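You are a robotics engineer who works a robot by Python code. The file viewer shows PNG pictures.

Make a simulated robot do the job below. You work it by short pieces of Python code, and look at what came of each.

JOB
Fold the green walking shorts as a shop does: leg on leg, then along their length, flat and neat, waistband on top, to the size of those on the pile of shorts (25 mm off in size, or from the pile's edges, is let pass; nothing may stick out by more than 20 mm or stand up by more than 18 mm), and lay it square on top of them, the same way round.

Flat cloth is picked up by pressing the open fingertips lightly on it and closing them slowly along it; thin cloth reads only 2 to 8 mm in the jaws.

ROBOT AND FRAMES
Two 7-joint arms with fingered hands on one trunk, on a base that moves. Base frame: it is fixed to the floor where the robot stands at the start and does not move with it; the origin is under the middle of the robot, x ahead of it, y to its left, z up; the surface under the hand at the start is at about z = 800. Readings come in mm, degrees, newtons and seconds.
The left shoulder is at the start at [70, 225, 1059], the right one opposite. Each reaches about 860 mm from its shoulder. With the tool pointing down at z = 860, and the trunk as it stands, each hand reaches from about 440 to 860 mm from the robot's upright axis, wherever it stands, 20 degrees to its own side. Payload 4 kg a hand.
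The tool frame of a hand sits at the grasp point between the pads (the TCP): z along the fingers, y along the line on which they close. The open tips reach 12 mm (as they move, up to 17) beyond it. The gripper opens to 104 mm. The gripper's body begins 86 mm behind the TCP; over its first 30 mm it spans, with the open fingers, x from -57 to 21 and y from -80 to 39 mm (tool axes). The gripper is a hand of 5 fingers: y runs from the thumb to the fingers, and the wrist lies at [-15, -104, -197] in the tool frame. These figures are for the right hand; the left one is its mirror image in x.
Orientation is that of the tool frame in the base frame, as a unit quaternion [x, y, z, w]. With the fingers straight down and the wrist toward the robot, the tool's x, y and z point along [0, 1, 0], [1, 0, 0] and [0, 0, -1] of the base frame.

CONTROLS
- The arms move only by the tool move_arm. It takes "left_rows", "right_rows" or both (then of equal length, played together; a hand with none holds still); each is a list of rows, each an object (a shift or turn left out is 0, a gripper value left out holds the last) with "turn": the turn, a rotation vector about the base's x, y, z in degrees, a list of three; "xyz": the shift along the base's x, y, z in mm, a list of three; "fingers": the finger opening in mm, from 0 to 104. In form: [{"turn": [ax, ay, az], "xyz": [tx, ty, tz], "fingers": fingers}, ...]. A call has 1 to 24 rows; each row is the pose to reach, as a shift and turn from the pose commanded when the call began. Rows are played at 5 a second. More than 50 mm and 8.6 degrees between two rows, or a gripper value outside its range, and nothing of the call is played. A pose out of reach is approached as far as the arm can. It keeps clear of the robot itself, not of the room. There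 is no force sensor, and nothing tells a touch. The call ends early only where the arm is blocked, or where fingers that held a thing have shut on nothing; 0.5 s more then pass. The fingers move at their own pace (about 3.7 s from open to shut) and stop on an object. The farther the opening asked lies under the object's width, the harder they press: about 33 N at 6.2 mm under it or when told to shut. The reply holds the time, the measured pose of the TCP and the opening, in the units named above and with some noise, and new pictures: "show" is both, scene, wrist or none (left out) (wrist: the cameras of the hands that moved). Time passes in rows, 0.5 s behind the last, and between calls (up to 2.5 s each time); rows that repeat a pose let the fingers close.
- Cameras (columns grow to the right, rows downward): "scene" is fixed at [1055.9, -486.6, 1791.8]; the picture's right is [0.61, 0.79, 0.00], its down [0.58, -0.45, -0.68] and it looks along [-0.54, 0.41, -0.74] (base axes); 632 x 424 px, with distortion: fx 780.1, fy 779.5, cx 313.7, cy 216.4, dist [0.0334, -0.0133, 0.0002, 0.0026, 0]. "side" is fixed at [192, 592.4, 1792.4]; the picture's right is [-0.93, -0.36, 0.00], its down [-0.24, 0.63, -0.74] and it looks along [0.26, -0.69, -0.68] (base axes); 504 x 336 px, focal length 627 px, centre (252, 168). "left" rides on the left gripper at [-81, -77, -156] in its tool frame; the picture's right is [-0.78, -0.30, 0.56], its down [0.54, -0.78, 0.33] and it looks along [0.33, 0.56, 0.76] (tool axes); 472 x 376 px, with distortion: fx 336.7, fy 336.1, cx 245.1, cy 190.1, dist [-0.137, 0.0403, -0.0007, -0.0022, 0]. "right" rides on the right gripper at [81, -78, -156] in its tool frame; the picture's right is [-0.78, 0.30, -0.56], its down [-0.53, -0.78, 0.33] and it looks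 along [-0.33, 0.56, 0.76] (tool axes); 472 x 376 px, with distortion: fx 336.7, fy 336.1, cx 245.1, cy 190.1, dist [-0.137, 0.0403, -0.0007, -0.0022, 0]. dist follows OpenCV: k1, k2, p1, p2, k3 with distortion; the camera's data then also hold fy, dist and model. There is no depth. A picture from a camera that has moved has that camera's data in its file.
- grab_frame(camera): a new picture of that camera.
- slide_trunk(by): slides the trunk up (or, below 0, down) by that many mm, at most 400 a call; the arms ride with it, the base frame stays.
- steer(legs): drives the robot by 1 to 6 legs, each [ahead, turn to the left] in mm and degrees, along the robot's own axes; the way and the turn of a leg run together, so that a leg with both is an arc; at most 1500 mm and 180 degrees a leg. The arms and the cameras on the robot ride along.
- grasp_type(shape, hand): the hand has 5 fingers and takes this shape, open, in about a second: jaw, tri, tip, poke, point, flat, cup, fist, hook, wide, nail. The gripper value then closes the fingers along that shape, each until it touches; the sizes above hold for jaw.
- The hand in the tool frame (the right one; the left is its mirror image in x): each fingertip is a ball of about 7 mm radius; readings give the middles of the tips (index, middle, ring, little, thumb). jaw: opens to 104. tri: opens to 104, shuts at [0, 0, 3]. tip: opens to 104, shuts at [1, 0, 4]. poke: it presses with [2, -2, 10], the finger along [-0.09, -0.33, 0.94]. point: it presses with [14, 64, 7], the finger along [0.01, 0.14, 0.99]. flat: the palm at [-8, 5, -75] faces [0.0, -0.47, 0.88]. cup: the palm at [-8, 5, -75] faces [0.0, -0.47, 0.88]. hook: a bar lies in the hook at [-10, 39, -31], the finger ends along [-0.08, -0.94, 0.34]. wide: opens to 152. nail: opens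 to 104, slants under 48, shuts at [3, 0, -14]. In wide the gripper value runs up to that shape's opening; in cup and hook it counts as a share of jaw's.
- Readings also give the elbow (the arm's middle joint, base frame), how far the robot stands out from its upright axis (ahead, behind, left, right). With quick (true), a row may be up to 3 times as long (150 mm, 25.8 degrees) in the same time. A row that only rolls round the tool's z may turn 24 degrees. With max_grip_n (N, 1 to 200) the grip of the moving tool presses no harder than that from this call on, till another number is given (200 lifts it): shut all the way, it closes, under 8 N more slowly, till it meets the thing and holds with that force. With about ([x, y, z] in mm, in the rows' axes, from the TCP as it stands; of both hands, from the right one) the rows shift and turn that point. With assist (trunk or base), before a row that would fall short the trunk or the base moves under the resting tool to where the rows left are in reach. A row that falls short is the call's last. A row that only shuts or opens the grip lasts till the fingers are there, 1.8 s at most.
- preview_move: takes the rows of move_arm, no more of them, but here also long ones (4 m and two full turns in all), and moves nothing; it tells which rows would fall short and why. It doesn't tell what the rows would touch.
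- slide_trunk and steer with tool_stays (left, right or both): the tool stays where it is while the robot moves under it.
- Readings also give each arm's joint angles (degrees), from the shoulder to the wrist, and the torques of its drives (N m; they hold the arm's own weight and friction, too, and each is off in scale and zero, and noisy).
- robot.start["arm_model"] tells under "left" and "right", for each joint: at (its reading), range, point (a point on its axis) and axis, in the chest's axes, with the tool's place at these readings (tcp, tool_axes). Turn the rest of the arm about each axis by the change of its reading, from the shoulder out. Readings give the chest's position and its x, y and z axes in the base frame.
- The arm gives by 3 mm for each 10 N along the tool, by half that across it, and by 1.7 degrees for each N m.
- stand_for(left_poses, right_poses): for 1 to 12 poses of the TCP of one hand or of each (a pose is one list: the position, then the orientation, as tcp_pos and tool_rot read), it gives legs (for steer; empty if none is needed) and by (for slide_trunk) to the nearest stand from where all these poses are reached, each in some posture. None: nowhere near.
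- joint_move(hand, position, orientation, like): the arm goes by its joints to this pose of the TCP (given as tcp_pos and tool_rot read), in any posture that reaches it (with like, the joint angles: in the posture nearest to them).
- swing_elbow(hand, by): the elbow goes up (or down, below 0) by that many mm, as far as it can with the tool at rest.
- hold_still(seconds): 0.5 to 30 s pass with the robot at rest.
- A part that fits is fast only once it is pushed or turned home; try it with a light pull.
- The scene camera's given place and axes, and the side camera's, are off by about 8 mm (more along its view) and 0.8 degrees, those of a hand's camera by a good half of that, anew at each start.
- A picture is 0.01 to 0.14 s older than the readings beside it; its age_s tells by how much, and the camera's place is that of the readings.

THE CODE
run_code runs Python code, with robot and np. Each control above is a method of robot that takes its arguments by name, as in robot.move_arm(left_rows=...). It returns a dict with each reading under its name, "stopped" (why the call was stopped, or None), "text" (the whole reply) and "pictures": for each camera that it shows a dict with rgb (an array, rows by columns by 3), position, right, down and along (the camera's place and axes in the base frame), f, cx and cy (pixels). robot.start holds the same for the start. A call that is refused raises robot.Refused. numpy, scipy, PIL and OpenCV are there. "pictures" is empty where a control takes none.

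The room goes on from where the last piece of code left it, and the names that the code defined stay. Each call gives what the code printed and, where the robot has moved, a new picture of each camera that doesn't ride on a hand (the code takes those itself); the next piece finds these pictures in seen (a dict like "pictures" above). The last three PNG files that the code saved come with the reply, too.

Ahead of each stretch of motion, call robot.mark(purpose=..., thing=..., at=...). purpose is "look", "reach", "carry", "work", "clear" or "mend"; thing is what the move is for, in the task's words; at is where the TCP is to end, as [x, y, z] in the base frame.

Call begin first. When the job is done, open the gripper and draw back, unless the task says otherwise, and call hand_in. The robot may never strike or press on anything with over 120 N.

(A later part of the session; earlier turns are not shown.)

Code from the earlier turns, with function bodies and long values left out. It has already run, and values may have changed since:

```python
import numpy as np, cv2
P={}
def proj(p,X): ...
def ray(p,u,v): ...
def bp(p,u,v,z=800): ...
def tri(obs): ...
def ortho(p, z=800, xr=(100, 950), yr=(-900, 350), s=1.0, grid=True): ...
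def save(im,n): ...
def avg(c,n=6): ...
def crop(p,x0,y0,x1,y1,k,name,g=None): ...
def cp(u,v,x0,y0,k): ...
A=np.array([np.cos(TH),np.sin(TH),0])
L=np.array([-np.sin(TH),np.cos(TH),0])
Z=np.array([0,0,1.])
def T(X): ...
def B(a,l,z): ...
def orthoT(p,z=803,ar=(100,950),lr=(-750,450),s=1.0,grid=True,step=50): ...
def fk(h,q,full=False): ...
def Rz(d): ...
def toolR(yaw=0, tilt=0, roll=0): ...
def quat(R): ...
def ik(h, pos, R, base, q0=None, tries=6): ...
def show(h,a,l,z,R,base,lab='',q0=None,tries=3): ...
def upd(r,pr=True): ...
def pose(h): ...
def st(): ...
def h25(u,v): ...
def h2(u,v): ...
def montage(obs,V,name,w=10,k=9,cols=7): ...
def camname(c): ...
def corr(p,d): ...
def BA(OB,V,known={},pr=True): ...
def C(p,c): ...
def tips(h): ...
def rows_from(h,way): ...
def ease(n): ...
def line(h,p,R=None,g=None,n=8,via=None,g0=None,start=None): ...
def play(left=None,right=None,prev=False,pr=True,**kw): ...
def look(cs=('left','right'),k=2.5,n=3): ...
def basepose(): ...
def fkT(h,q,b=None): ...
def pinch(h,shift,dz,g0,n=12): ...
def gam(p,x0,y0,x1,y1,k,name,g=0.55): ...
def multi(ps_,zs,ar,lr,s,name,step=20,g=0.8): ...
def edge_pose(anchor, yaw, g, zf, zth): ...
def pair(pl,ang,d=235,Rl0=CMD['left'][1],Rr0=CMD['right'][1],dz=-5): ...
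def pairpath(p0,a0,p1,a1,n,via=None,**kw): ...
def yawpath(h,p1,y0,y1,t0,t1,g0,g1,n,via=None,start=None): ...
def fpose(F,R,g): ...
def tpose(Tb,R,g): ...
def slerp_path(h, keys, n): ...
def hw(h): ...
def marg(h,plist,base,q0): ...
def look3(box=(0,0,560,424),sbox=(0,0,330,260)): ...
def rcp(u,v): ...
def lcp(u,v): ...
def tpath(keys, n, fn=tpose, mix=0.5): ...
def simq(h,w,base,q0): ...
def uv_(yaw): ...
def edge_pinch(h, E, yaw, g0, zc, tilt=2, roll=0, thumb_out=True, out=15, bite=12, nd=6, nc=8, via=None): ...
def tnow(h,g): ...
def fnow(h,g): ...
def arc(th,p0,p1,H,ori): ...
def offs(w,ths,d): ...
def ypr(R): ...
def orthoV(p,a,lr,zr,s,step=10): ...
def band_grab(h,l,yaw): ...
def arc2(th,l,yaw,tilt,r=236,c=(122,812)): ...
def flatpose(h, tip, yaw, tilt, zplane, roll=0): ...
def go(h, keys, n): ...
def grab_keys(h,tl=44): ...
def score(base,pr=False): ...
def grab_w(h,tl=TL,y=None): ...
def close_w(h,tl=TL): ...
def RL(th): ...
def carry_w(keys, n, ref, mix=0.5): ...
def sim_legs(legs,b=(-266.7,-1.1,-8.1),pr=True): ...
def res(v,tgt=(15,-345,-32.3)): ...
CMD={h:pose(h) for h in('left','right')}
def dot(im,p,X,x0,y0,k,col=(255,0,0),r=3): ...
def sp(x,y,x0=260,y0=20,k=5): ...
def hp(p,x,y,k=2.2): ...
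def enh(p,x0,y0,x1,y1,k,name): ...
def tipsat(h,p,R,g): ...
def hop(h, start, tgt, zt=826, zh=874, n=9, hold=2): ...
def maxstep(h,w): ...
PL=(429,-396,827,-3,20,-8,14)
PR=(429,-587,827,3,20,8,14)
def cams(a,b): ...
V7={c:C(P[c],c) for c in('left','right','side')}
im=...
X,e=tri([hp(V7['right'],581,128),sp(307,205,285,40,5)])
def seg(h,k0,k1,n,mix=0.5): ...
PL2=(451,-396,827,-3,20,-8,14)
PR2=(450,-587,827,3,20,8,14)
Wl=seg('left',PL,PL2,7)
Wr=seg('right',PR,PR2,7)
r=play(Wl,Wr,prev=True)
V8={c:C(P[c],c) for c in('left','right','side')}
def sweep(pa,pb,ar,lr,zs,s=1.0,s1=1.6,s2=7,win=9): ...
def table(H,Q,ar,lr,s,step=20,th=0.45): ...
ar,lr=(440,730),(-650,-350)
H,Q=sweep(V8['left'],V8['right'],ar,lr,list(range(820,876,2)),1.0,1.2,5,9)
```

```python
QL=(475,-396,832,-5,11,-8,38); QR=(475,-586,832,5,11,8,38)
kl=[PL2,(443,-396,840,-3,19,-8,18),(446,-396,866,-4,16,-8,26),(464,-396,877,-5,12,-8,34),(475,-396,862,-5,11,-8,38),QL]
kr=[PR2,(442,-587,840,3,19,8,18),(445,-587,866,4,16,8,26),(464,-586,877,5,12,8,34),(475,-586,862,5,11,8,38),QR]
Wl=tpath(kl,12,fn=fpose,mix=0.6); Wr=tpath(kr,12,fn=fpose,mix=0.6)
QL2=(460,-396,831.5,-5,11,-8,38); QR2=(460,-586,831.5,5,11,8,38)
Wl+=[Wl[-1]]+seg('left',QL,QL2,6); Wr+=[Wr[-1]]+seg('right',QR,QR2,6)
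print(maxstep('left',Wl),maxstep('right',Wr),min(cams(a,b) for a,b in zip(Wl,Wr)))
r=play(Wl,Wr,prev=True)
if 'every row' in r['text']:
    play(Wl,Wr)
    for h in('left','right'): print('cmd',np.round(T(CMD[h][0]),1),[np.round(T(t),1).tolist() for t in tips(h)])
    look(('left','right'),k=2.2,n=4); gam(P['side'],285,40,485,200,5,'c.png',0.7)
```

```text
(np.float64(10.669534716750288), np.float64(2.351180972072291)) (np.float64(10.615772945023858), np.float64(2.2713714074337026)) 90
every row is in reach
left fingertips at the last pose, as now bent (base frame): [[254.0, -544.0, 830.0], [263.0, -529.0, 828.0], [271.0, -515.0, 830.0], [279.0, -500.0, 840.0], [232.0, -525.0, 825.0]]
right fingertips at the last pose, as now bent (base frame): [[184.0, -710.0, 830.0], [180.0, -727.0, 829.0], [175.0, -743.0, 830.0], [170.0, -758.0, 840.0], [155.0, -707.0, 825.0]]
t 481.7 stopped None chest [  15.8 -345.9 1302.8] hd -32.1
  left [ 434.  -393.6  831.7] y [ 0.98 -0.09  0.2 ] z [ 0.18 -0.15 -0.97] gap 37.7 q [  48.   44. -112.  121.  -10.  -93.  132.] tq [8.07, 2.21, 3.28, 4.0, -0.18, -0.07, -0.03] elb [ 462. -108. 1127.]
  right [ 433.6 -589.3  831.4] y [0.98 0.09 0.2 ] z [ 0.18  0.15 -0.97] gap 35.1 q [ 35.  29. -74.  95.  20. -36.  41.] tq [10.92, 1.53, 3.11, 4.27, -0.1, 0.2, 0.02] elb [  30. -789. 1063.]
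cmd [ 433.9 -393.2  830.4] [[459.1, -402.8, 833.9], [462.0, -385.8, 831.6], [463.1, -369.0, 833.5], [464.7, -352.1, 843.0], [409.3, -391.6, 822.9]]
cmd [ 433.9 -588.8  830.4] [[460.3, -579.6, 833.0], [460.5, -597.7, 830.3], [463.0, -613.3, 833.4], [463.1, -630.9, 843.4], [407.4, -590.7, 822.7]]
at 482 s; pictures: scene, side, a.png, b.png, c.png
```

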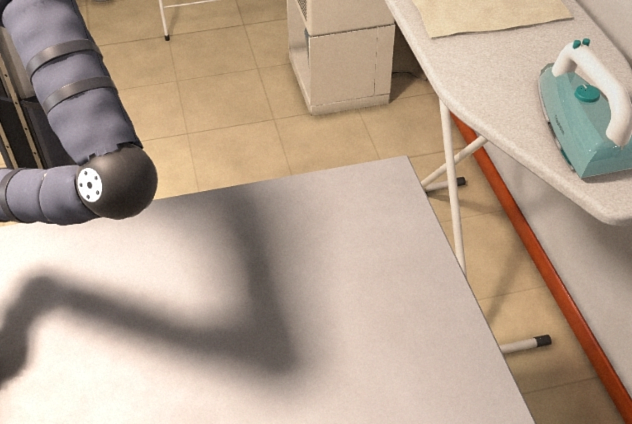

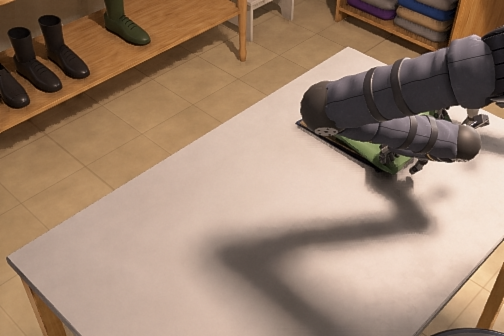

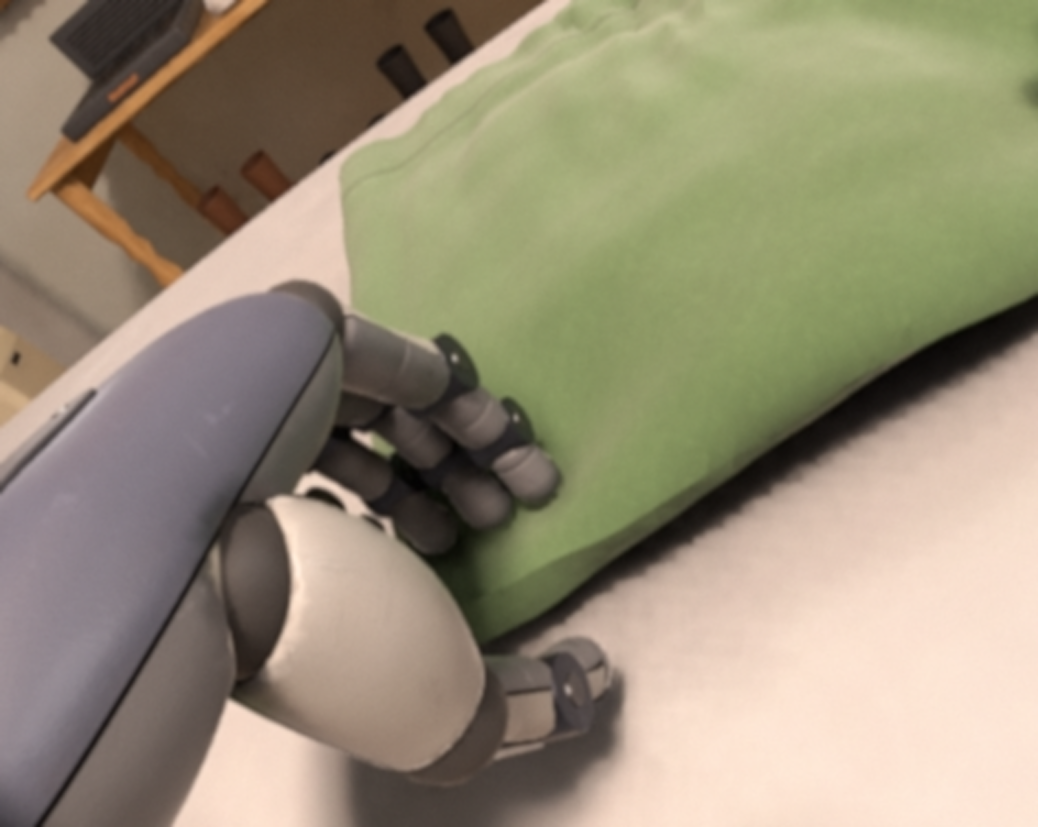

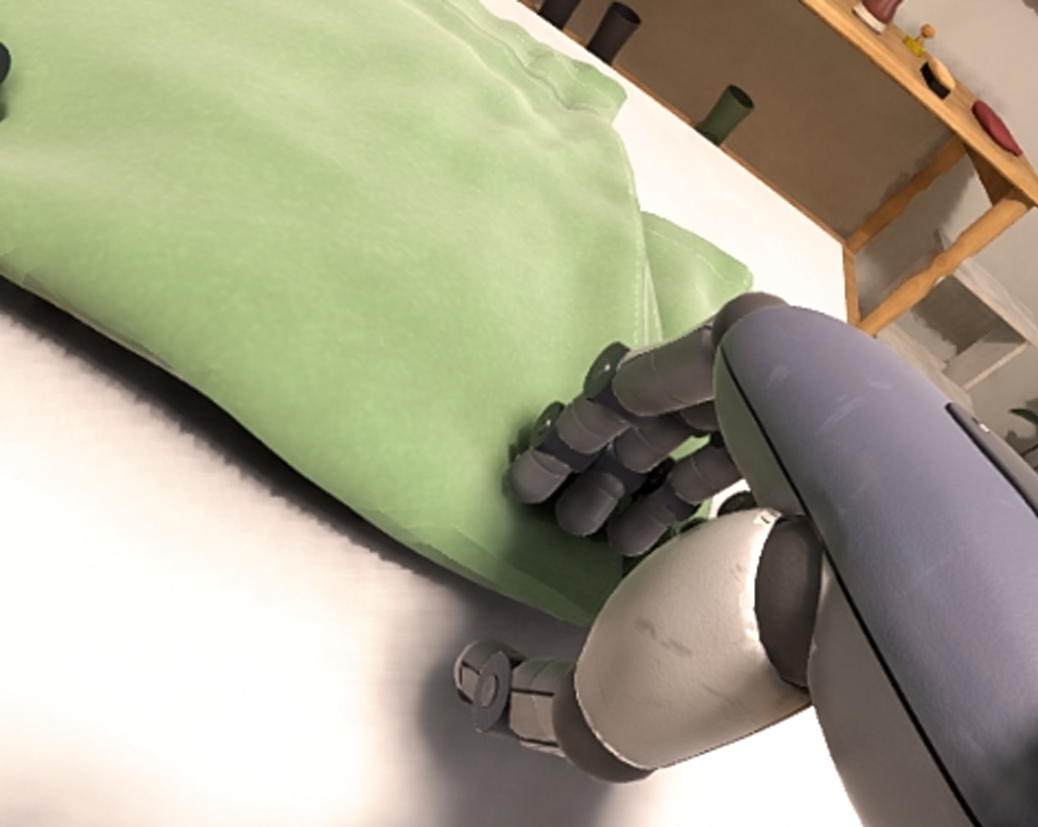

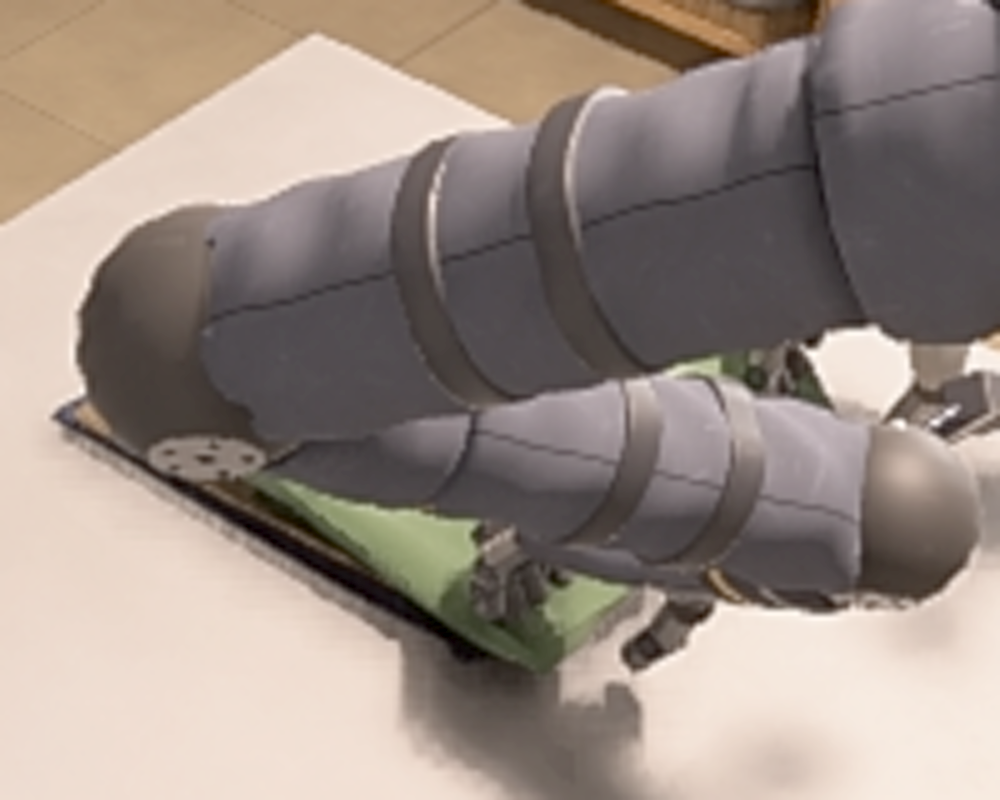

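```python
VL=(425,-335,915,-26,32,-7,60); VR=(425,-620,915,22,32,7,60)
kl=[QL2,(459,-396,866,-6,12,-8,40),(447,-375,900,-14,21,-8,50),VL]
kr=[QR2,(459,-586,866,6,12,8,40),(447,-598,900,13,21,8,50),VR]
Wl=tpath(kl,10,fn=fpose,mix=0.4); Wr=tpath(kr,10,fn=fpose,mix=0.4)
r=play(Wl,Wr,prev=True)
if 'every row' in r['text']:
    robot.mark(purpose='clear',thing='the folded green shorts on the pile',at=Wr[-1][0].tolist())
    play(Wl,Wr)
    look(('left','right'),k=2.2,n=6); gam(P['side'],285,40,485,200,5,'c.png',0.7)
```

```text
every row is in reach
left fingertips at the last pose, as now bent (base frame): [[248.0, -470.0, 910.0], [263.0, -461.0, 907.0], [274.0, -449.0, 910.0], [285.0, -436.0, 920.0], [223.0, -433.0, 882.0]]
right fingertips at the last pose, as now bent (base frame): [[140.0, -731.0, 910.0], [139.0, -748.0, 909.0], [138.0, -764.0, 911.0], [134.0, -782.0, 920.0], [93.0, -736.0, 883.0]]
t 484.4 stopped None chest [  15.7 -345.6 1303. ] hd -32.1
  left [ 394.3 -320.   899.2] y [ 0.76 -0.37  0.53] z [ 0.42 -0.34 -0.84] gap 59.2 q [  37.   62. -123.  132.  -58.  -91.  124.] tq [5.71, 6.17, 2.36, 4.8, -0.92, -0.38, -0.02] elb [ 425.   -4. 1160.]
  right [ 393.6 -632.8  899.4] y [0.78 0.32 0.53] z [ 0.44  0.31 -0.84] gap 59.6 q [ 44.  48. -85. 101.  28.   1.  30.] tq [12.17, 4.31, 5.07, 3.88, 0.01, 1.1, 0.03] elb [ -28. -858. 1135.]
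at 484 s; pictures: scene, side, a.png, b.png, c.png
```

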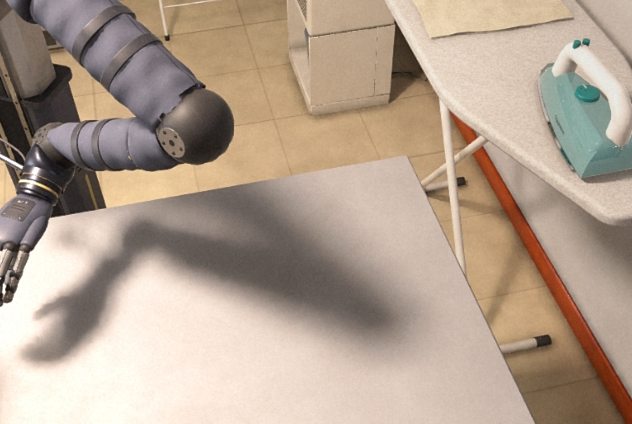

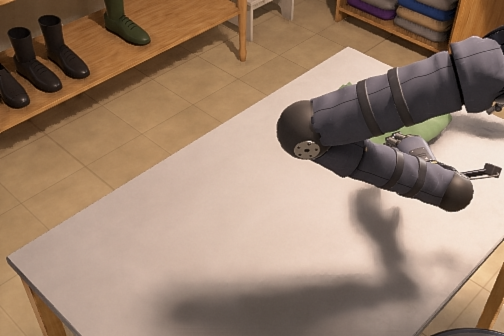

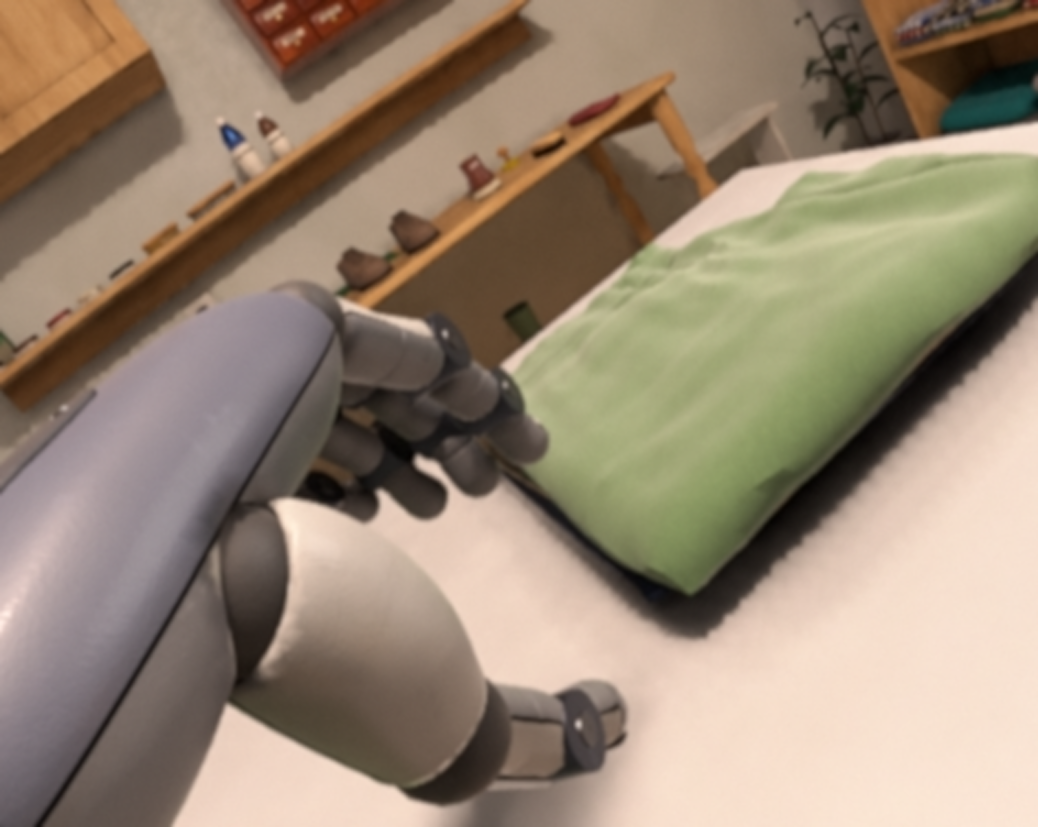

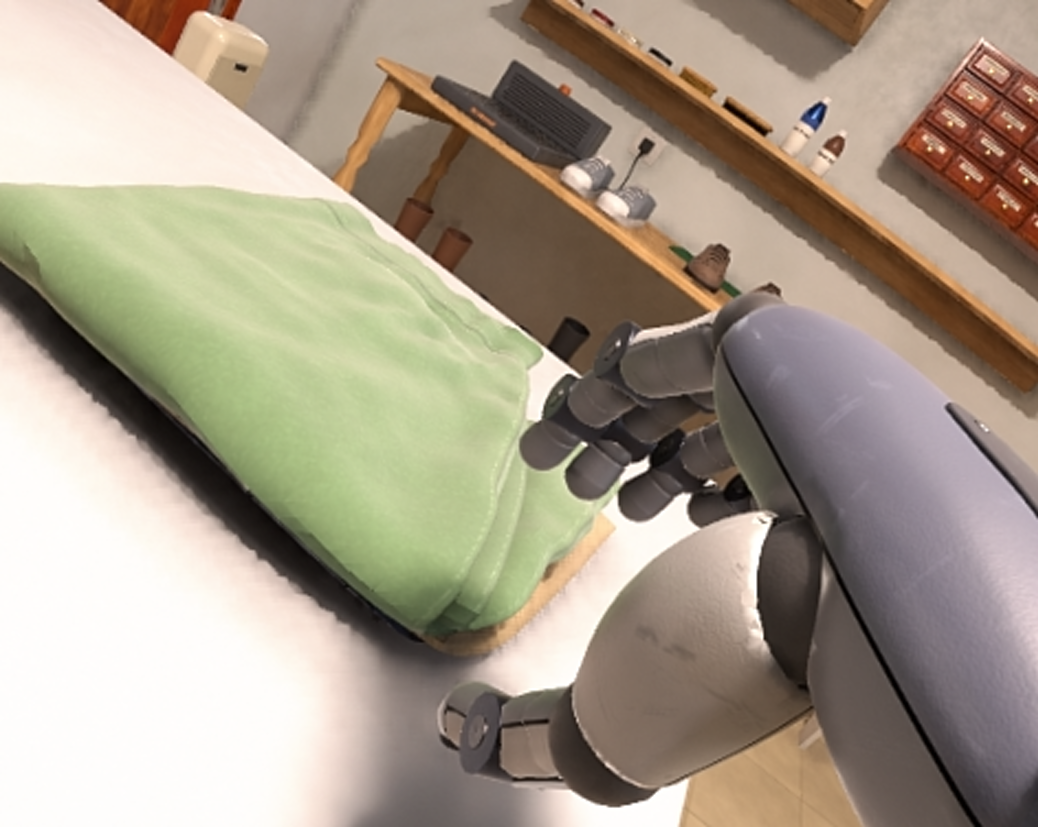

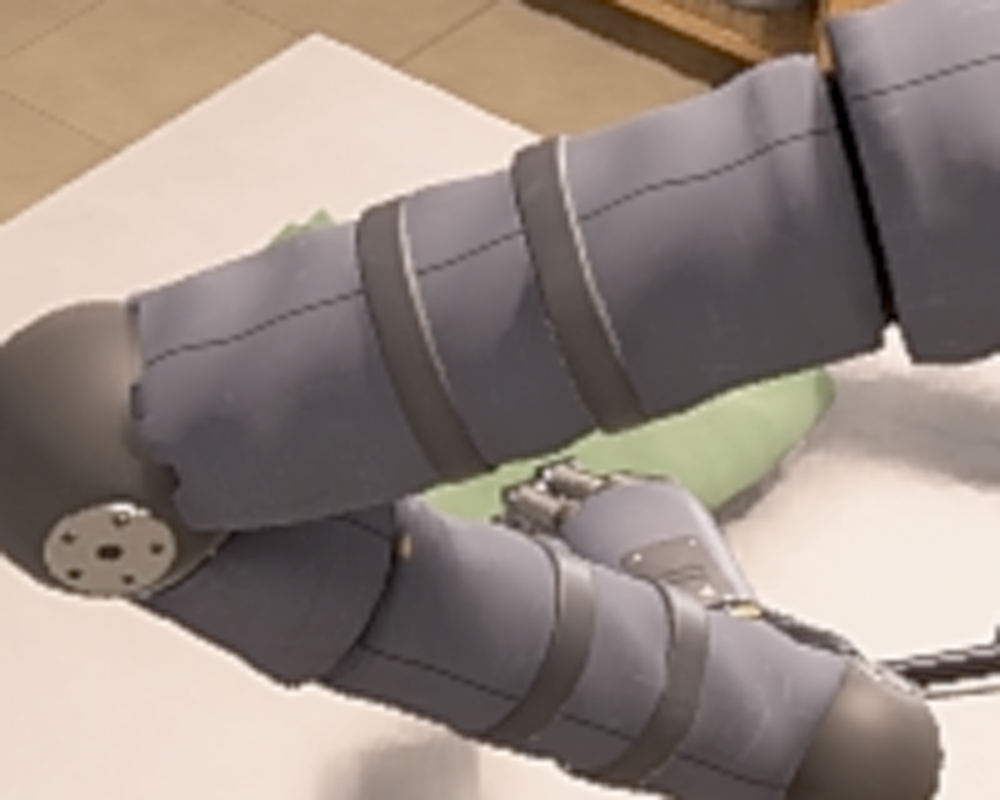

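```python
V9={c:C(P[c],c) for c in('left','right','side')}
print([np.round(T(V9[c]['position'])).tolist() for c in V9])
X,e=tri([hp(V9['right'],543,352),sp(324,209,285,40,5)]); print('band R',np.round(T(X),1),e)
X,e=tri([hp(V9['right'],543,352),hp(V9['left'],660,247)]); print('band R lr',np.round(T(X),1),e)
print('near-left corner',[np.round(T(bp(*hp(V9['left'],691,595),z))).tolist() for z in(816,820,824,828)])
for nm,p,uvs in(('L',V9['left'],[(740,550),(800,485),(880,410),(940,345),(1030,255)]),('R',V9['right'],[(0,262),(100,352),(200,440),(300,545),(360,595),(420,636)])):
    for u,v in uvs: print(nm,[np.round(T(bp(*hp(p,u,v),z))).tolist() for z in (816,822,828)])
for u,v in[(725,497),(770,465),(810,432),(833,398)]: print('S',[np.round(T(bp(*sp(u,v,285,40,5),z))).tolist() for z in (816,822,828)])
print('tan near-right',[np.round(T(bp(*hp(V9['right'],u,v),812))).tolist() for u,v in((425,642),(450,654),(485,653),(512,635),(614,529))])
multi([V9['left'],V9['right']],[822],(410,760),(-690,-320),2.0,'a.png',10)
gam(P['right'],160,200,300,310,8,'b.png',0.8)
```

```text
[[234.0, -311.0, 995.0], [231.0, -632.0, 1001.0], [-55.0, 621.0, 1792.0]]
band R [ 711.7 -549.7  843.6] [1.1266418025249163, 1.1266418025248492]
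band R lr [ 707.8 -549.8  842.9] [0.9468027421435111, 0.9468027421433819]
near-left corner [[445.0, -359.0, 816.0], [441.0, -358.0, 820.0], [436.0, -357.0, 824.0], [431.0, -356.0, 828.0]]
L [[445.0, -384.0, 816.0], [438.0, -382.0, 822.0], [430.0, -379.0, 828.0]]
L [[447.0, -420.0, 816.0], [440.0, -416.0, 822.0], [433.0, -413.0, 828.0]]
L [[445.0, -466.0, 816.0], [438.0, -461.0, 822.0], [431.0, -456.0, 828.0]]
L [[447.0, -509.0, 816.0], [440.0, -502.0, 822.0], [433.0, -496.0, 828.0]]
L [[446.0, -575.0, 816.0], [438.0, -566.0, 822.0], [431.0, -557.0, 828.0]]
R [[441.0, -384.0, 816.0], [434.0, -392.0, 822.0], [427.0, -400.0, 828.0]]
R [[443.0, -447.0, 816.0], [436.0, -453.0, 822.0], [429.0, -459.0, 828.0]]
R [[445.0, -505.0, 816.0], [438.0, -509.0, 822.0], [431.0, -513.0, 828.0]]
R [[438.0, -564.0, 816.0], [432.0, -566.0, 822.0], [425.0, -568.0, 828.0]]
R [[439.0, -593.0, 816.0], [433.0, -594.0, 822.0], [426.0, -595.0, 828.0]]
R [[444.0, -619.0, 816.0], [437.0, -619.0, 822.0], [430.0, -620.0, 828.0]]
S [[445.0, -525.0, 816.0], [442.0, -518.0, 822.0], [439.0, -511.0, 828.0]]
S [[443.0, -562.0, 816.0], [440.0, -555.0, 822.0], [437.0, -547.0, 828.0]]
S [[442.0, -598.0, 816.0], [439.0, -591.0, 822.0], [436.0, -583.0, 828.0]]
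S [[449.0, -631.0, 816.0], [445.0, -623.0, 822.0], [442.0, -615.0, 828.0]]
tan near-right [[448.0, -621.0, 812.0], [452.0, -631.0, 812.0], [465.0, -642.0, 812.0], [485.0, -646.0, 812.0], [627.0, -659.0, 812.0]]
at 484 s; pictures: a.png, b.png
```

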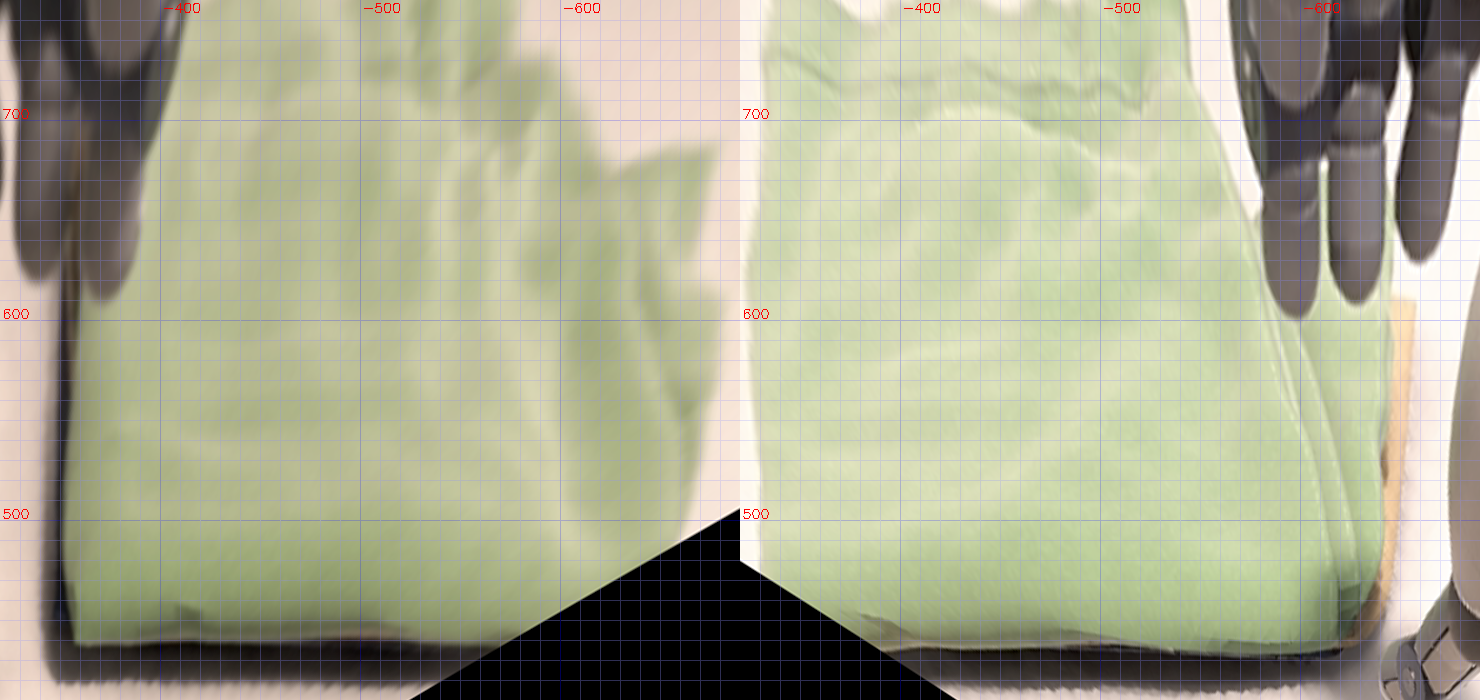

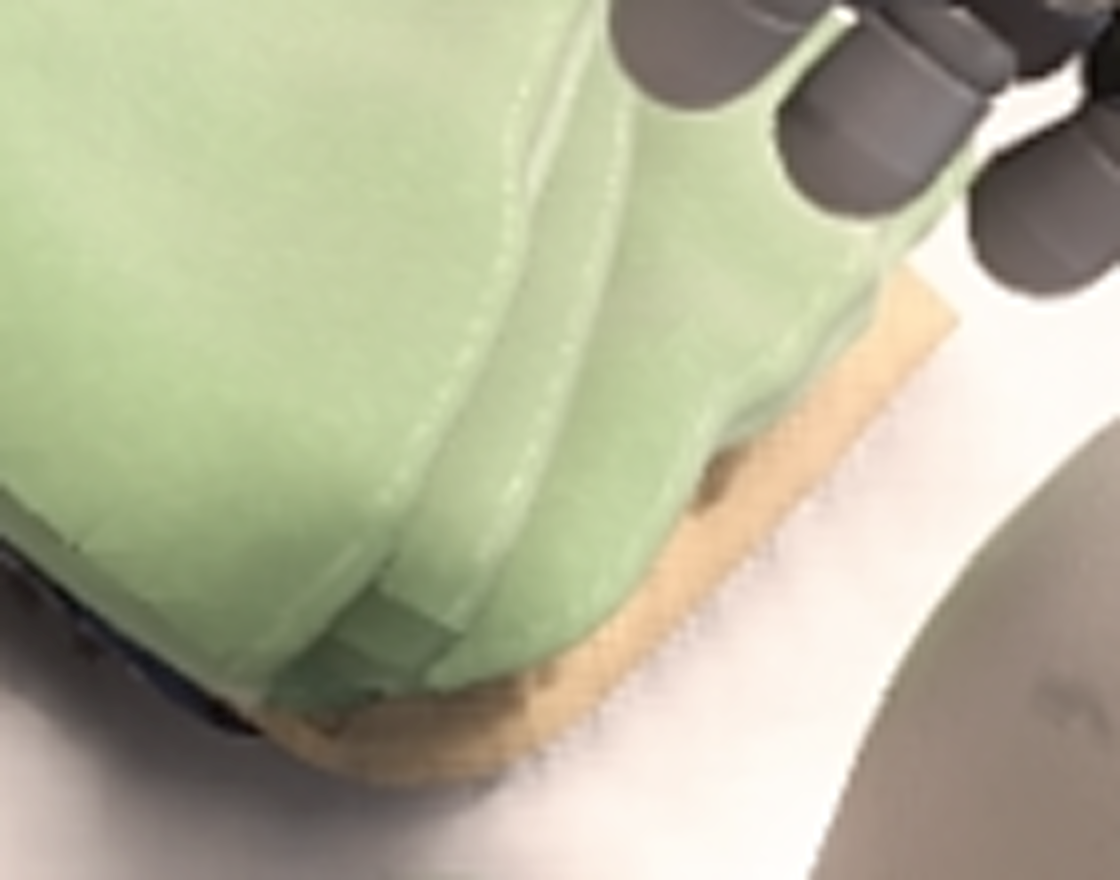

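```python
PL=(421,-396,827,-3,20,-8,14); PR=(421,-582,827,3,20,8,14)
PL2=(441,-396,827,-3,20,-8,14); PR2=(439,-582,827,3,20,8,14)
kl=[VL,(418,-370,888,-13,25,-8,34),(417,-393,856,-4,21,-8,18),(420,-396,832,-3,20,-8,14),(428,-396,827,-3,20,-8,14),PL2]
kr=[VR,(418,-598,888,11,25,8,34),(417,-584,856,4,21,8,18),(420,-582,832,3,20,8,14),(427,-582,827,3,20,8,14),PR2]
Wl=tpath(kl,15,fn=fpose,mix=0.35); Wr=tpath(kr,15,fn=fpose,mix=0.35)
print(maxstep('left',Wl),maxstep('right',Wr),min(cams(a,b) for a,b in zip(Wl,Wr)))
print([tipsat('left',*w)[1] for w in Wl[7:]])
r=play(Wl,Wr,prev=True)
if 'every row' in r['text']:
    robot.mark(purpose='work',thing='the fold of the green shorts, squared with the pile',at=Wr[-1][0].tolist())
    play(Wl,Wr)
    for h in('left','right'): print('cmd',np.round(T(CMD[h][0]),1),[np.round(T(t),1).tolist() for t in tips(h)])
    look(('left','right'),k=2.2,n=4); gam(P['side'],285,40,485,200,5,'c.png',0.7)
```

```text
(np.float64(11.714649155965827), np.float64(3.2203686837958045)) (np.float64(10.367374598057737), np.float64(2.842721785272564)) 85
[[419.1, -374.7, 869.4], [418.5, -380.4, 860.0], [418.4, -383.0, 850.2], [419.2, -384.5, 839.4], [421.0, -385.1, 830.9], [427.7, -385.1, 825.7], [435.1, -385.1, 825.6], [442.1, -385.1, 825.6]]
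every row is in reach
left fingertips at the last pose, as now bent (base frame): [[266.0, -553.0, 836.0], [275.0, -537.0, 834.0], [282.0, -521.0, 835.0], [289.0, -506.0, 846.0], [206.0, -515.0, 810.0]]
right fingertips at the last pose, as now bent (base frame): [[198.0, -709.0, 837.0], [193.0, -725.0, 834.0], [187.0, -742.0, 836.0], [179.0, -757.0, 846.0], [130.0, -691.0, 811.0]]
t 487.8 stopped None chest [  16.1 -346.  1303.1] hd -32.1
  left [ 425.5 -395.1  826.3] y [ 0.94 -0.06  0.34] z [ 0.33 -0.15 -0.93] gap 12.9 q [  34.   40. -103.  117.  -26. -100.  126.] tq [8.94, 3.61, 4.1, 4.52, -0.92, -0.39, 0.01] elb [ 420. -100. 1080.]
  right [ 424.  -583.5  826.5] y [0.94 0.05 0.35] z [ 0.33  0.16 -0.93] gap 15.2 q [ 19.  27. -60.  97.   7. -29.  36.] tq [9.42, 1.48, 3.34, 6.41, -0.33, 0.89, -0.04] elb [ -25. -746. 1022.]
cmd [ 426.5 -394.7  825.9] [[438.3, -402.0, 827.6], [440.4, -385.9, 826.1], [442.1, -368.3, 828.7], [441.5, -353.0, 838.2], [412.5, -394.1, 818.7]]
cmd [ 424.5 -583.3  825.9] [[438.3, -576.8, 828.9], [439.3, -592.4, 826.8], [441.0, -609.8, 828.6], [440.2, -627.1, 838.0], [412.6, -584.3, 819.4]]
at 488 s; pictures: scene, side, a.png, b.png, c.png
```

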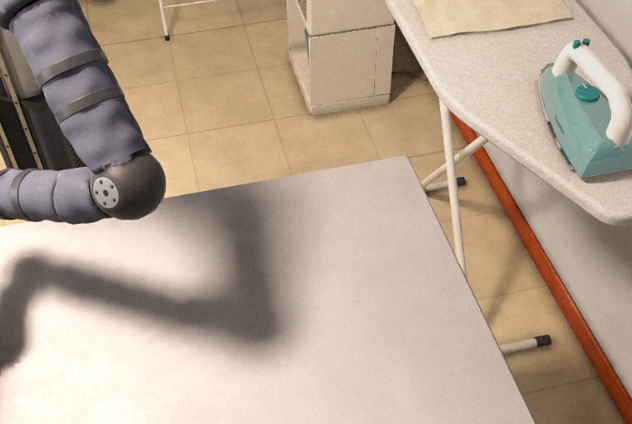

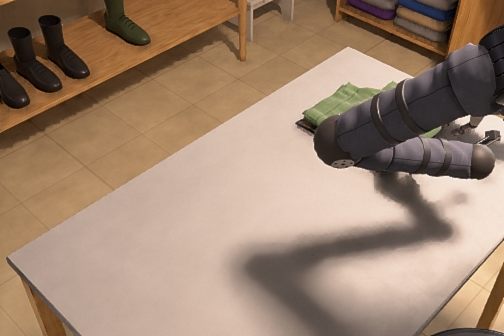

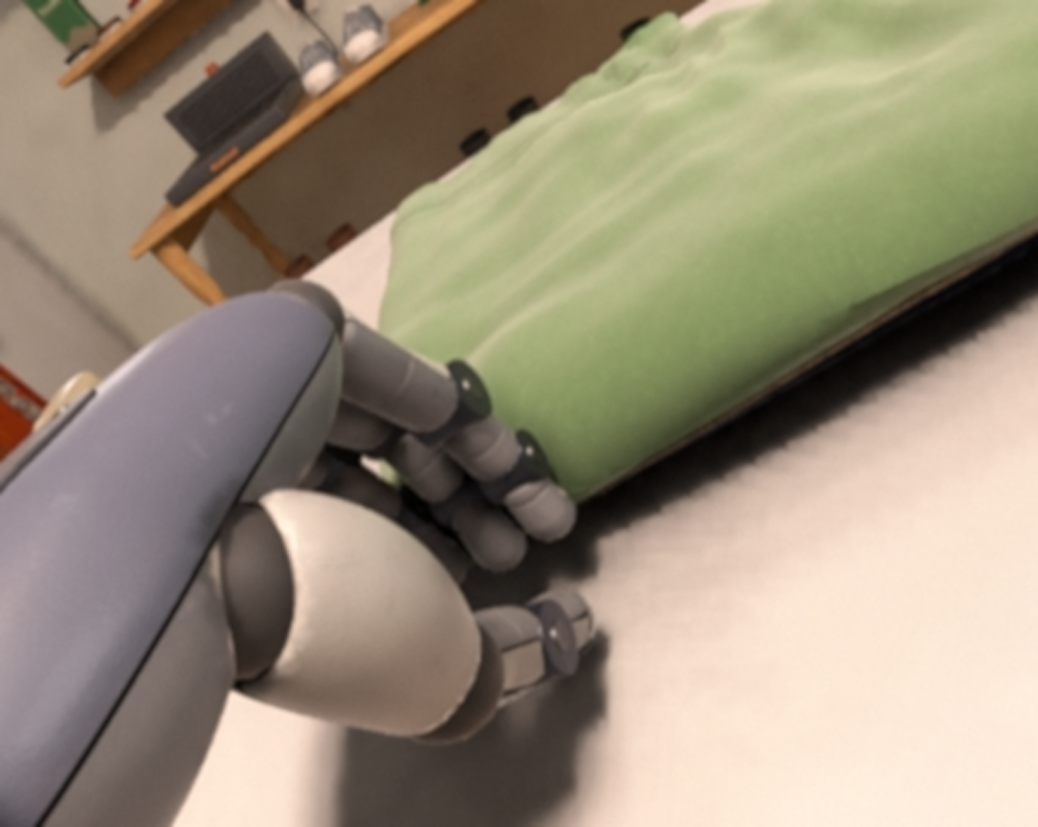

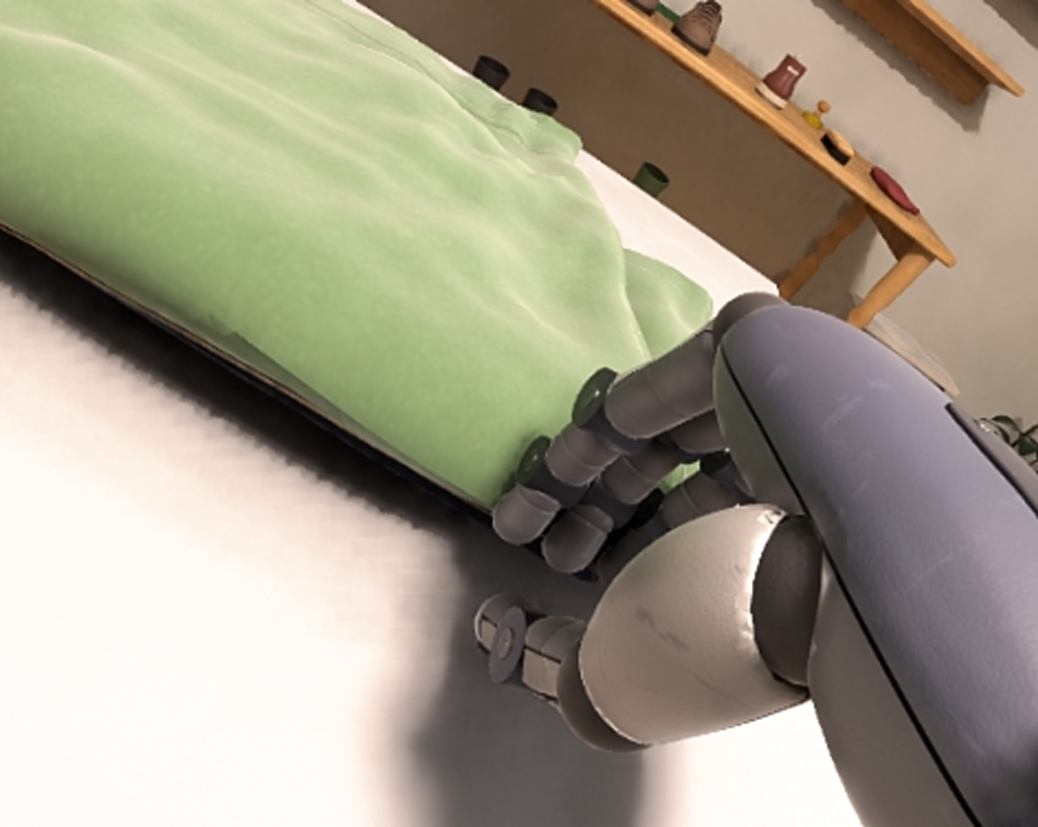

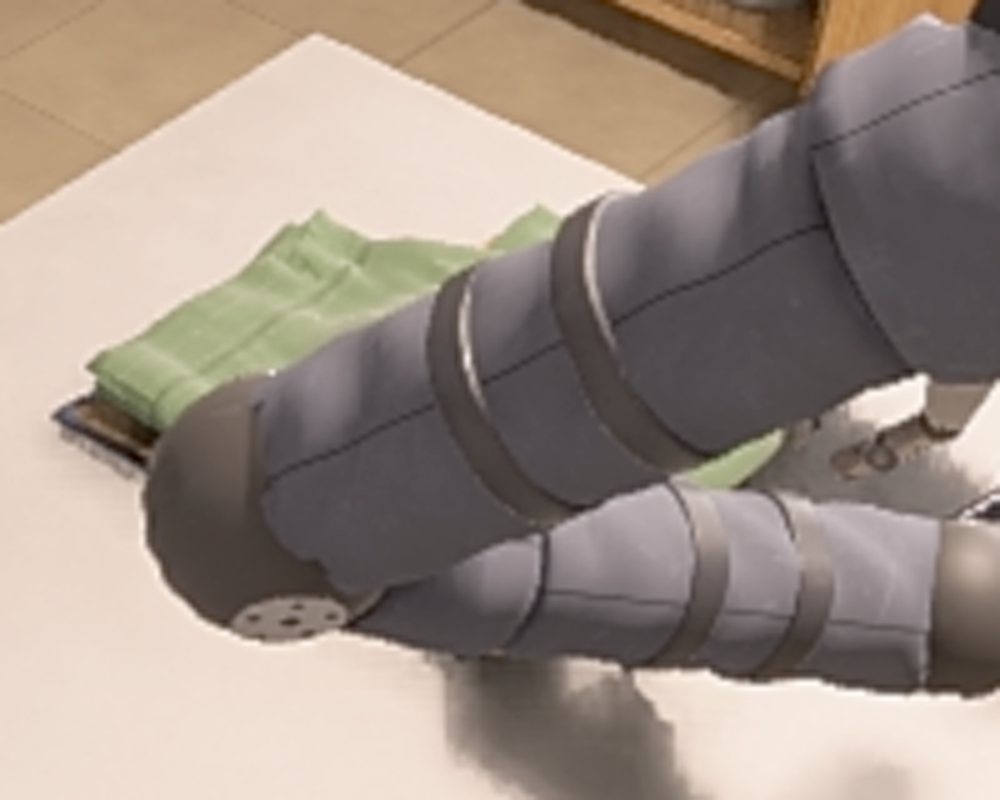

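```python
VL=(398,-372,885,-16,34,-7,66); VR=(398,-600,885,16,34,7,66)
kl=[PL2,(422,-396,831,-3,20,-8,18),(406,-388,855,-9,26,-8,40),VL]
kr=[PR2,(420,-582,831,3,20,8,18),(406,-589,855,9,26,8,40),VR]
Wl=tpath(kl,10,fn=fpose,mix=0.5); Wr=tpath(kr,10,fn=fpose,mix=0.5)
print([tipsat('left',*w)[4] for w in Wl])
r=play(Wl,Wr,prev=True)
if 'every row' in r['text']:
    robot.mark(purpose='clear',thing='the folded green shorts on the pile',at=Wr[-1][0].tolist())
    play(Wl,Wr)
    look(('left','right'),k=2.2,n=8); gam(P['side'],285,40,485,200,5,'c.png',0.7)
    V10={c:C(P[c],c) for c in('left','right','side')}
```

```text
[[401.4, -394.3, 819.0], [390.2, -394.2, 820.8], [380.2, -392.5, 823.6], [369.8, -388.2, 827.1], [360.3, -382.5, 830.5], [352.5, -376.9, 833.3], [345.7, -371.0, 835.7], [340.1, -364.8, 837.7], [335.9, -358.8, 839.3], [332.9, -353.2, 840.5]]
every row is in reach
left fingertips at the last pose, as now bent (base frame): [[198.0, -488.0, 871.0], [210.0, -476.0, 869.0], [221.0, -463.0, 872.0], [228.0, -448.0, 882.0], [184.0, -469.0, 855.0]]
right fingertips at the last pose, as now bent (base frame): [[110.0, -700.0, 872.0], [109.0, -717.0, 871.0], [107.0, -733.0, 872.0], [101.0, -749.0, 882.0], [86.0, -704.0, 856.0]]
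t 490.2 stopped None chest [  15.9 -346.  1302.5] hd -32.1
  left [ 363.  -362.3  866.6] y [ 0.8  -0.22  0.56] z [ 0.5  -0.27 -0.82] gap 68.1 q [  21.   45. -108.  122.  -57. -104.  118.] tq [4.41, 3.82, 2.2, 5.0, -1.1, -0.44, -0.02] elb [ 382.  -52. 1069.]
  right [ 363.3 -610.7  866.5] y [0.8  0.23 0.56] z [ 0.5   0.27 -0.82] gap 64.0 q [ 19.  45. -64. 104.  10.  -3.  34.] tq [9.1, 4.06, 3.88, 5.19, -0.06, 0.99, 0.03] elb [ -87. -807. 1072.]
at 490 s; pictures: scene, side, a.png, b.png, c.png
```

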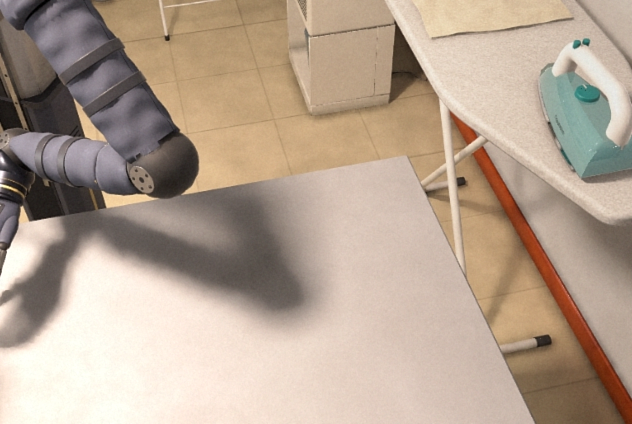

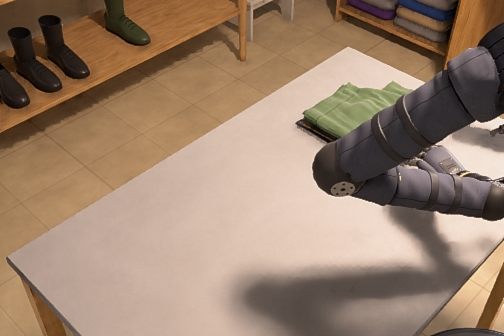

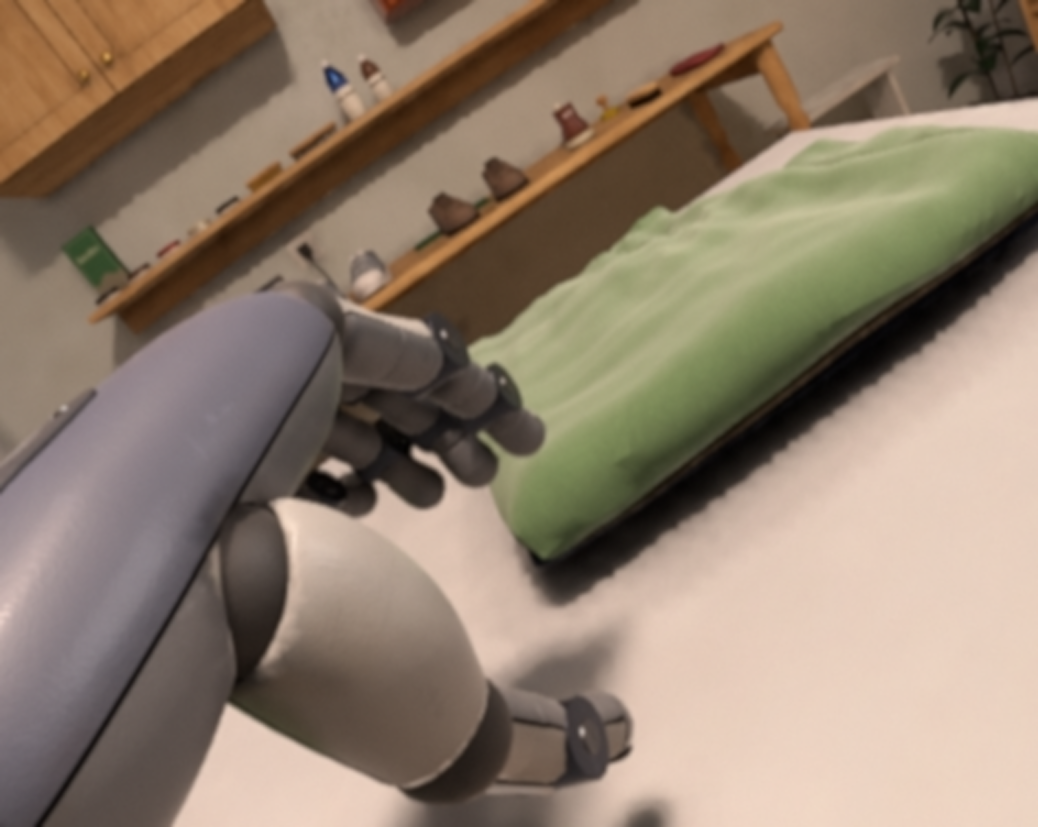

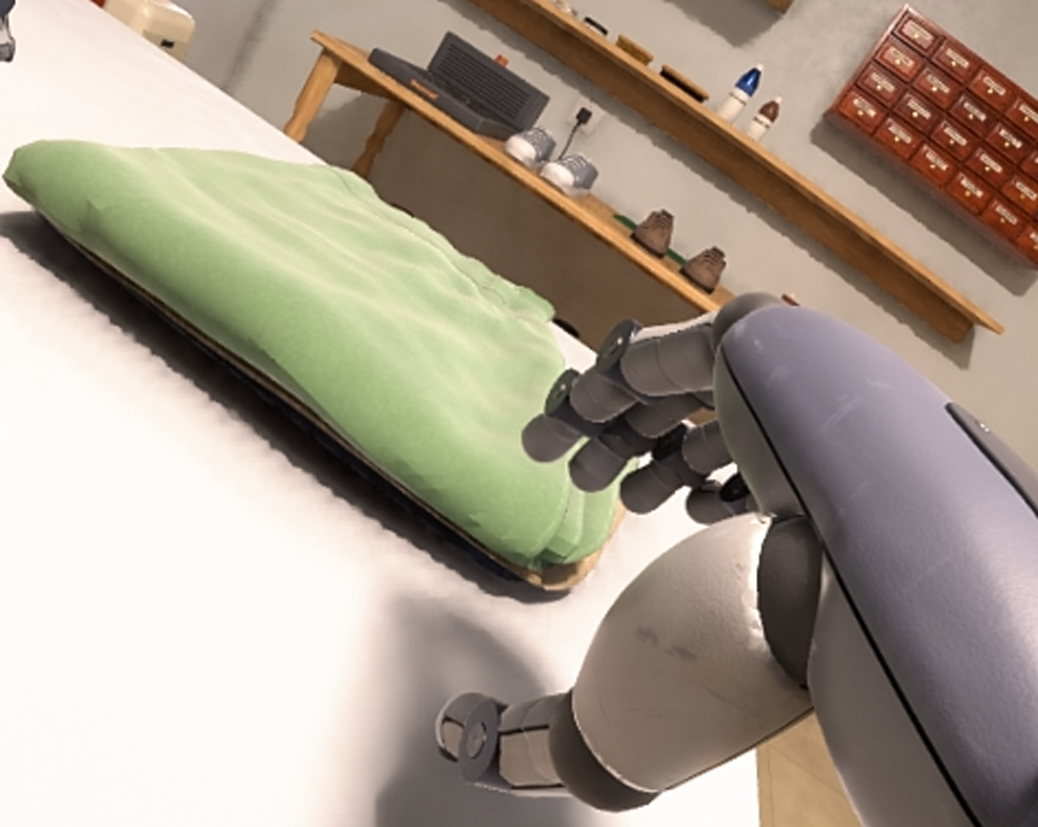

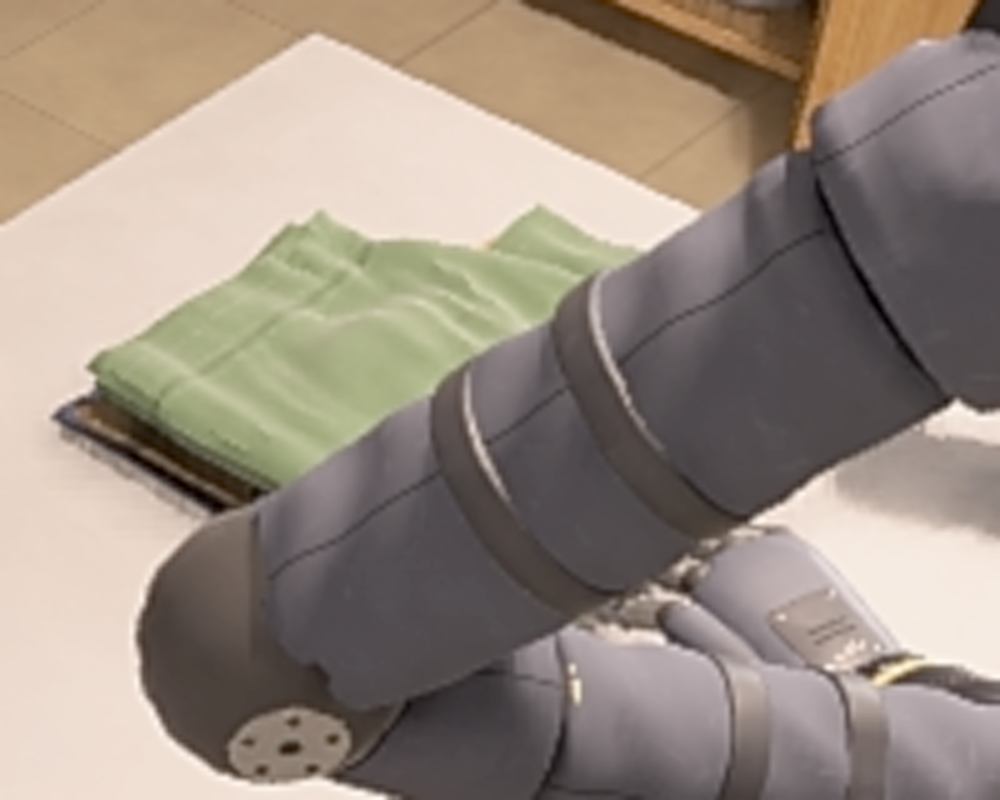

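```python
print([np.round(T(V10[c]['position'])).tolist() for c in V10])
for nm,o in(('near-left corner',[hp(V10['left'],545,558),hp(V10['right'],4,178)]),('dent',[hp(V10['left'],616,460),hp(V10['right'],88,200)]),('band R',[hp(V10['right'],556,313),sp(319,208,285,40,5)]),('band R lr',[hp(V10['right'],556,313),hp(V10['left'],672,209)]),('band L',[hp(V10['right'],371,185),sp(90,366,285,40,5)]),('hem',[hp(V10['left'],820,139),sp(540,204,285,40,5)])):
    X,e=tri(o); print(nm,np.round(T(X),1),np.round(e,1))
im=np.vstack([np.hstack([orthoV(p,a,(-670,-330),(800,885),2.2,10) for p in(V10['left'],V10['right'])]) for a in(445,470,550,630,712)]); save(im,'a.png')
# profile of the left edge seen by the right camera, of the right edge seen by the left one
def orthoS(p,l,ar,zr,s,step=10):
    zs=np.arange(zr[1],zr[0],-1/s); xs=np.arange(ar[0],ar[1],1/s); X,ZZ=np.meshgrid(xs,zs)
    uv=proj(p,X[...,None]*A+l*L+ZZ[...,None]*Z).astype(np.float32)
    im=cv2.remap(np.ascontiguousarray(p['rgb']),uv[...,0],uv[...,1],cv2.INTER_CUBIC); ov=im.copy()
    for z_ in range(zr[0],zr[1],step): r_=int((zr[1]-z_)*s); cv2.line(ov,(0,r_),(im.shape[1],r_),(0,0,255) if z_%50==0 else (150,150,255),1)
    for x in range(ar[0],ar[1],step): c=int((x-ar[0])*s); cv2.line(ov,(c,0),(c,im.shape[0]),(0,0,255) if x%50==0 else (150,150,255),1)
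    im=cv2.addWeighted(im,0.75,ov,0.25,0)
    for x in range(int(np.ceil(ar[0]/50)*50),ar[1],50): cv2.putText(im,str(x),(int((x-ar[0])*s)+2,12),0,0.45,(255,0,0),1)
    cv2.putText(im,'850',(2,int((zr[1]-850)*s)-2),0,0.45,(255,0,0),1)
    return im
save(np.vstack([orthoS(V10['right'],-370,(420,760),(800,885),3.5),orthoS(V10['left'],-605,(420,760),(800,885),3.5)]),'b.png')
```

```text
[[201.0, -380.0, 958.0], [199.0, -595.0, 963.0], [-55.0, 621.0, 1792.0]]
near-left corner [ 438.  -357.4  824.3] [1.1 1.1]
dent [ 437.3 -398.8  839.8] [1.4 1.4]
band R [ 715.6 -550.6  842.2] [0.9 0.9]
band R lr [ 701.6 -551.4  844.2] [0.5 0.5]
band L [ 726.1 -378.   833.7] [4.6 4.6]
hem [ 634.8 -637.3  841.6] [0. 0.]
at 490 s; pictures: a.png, b.png
```

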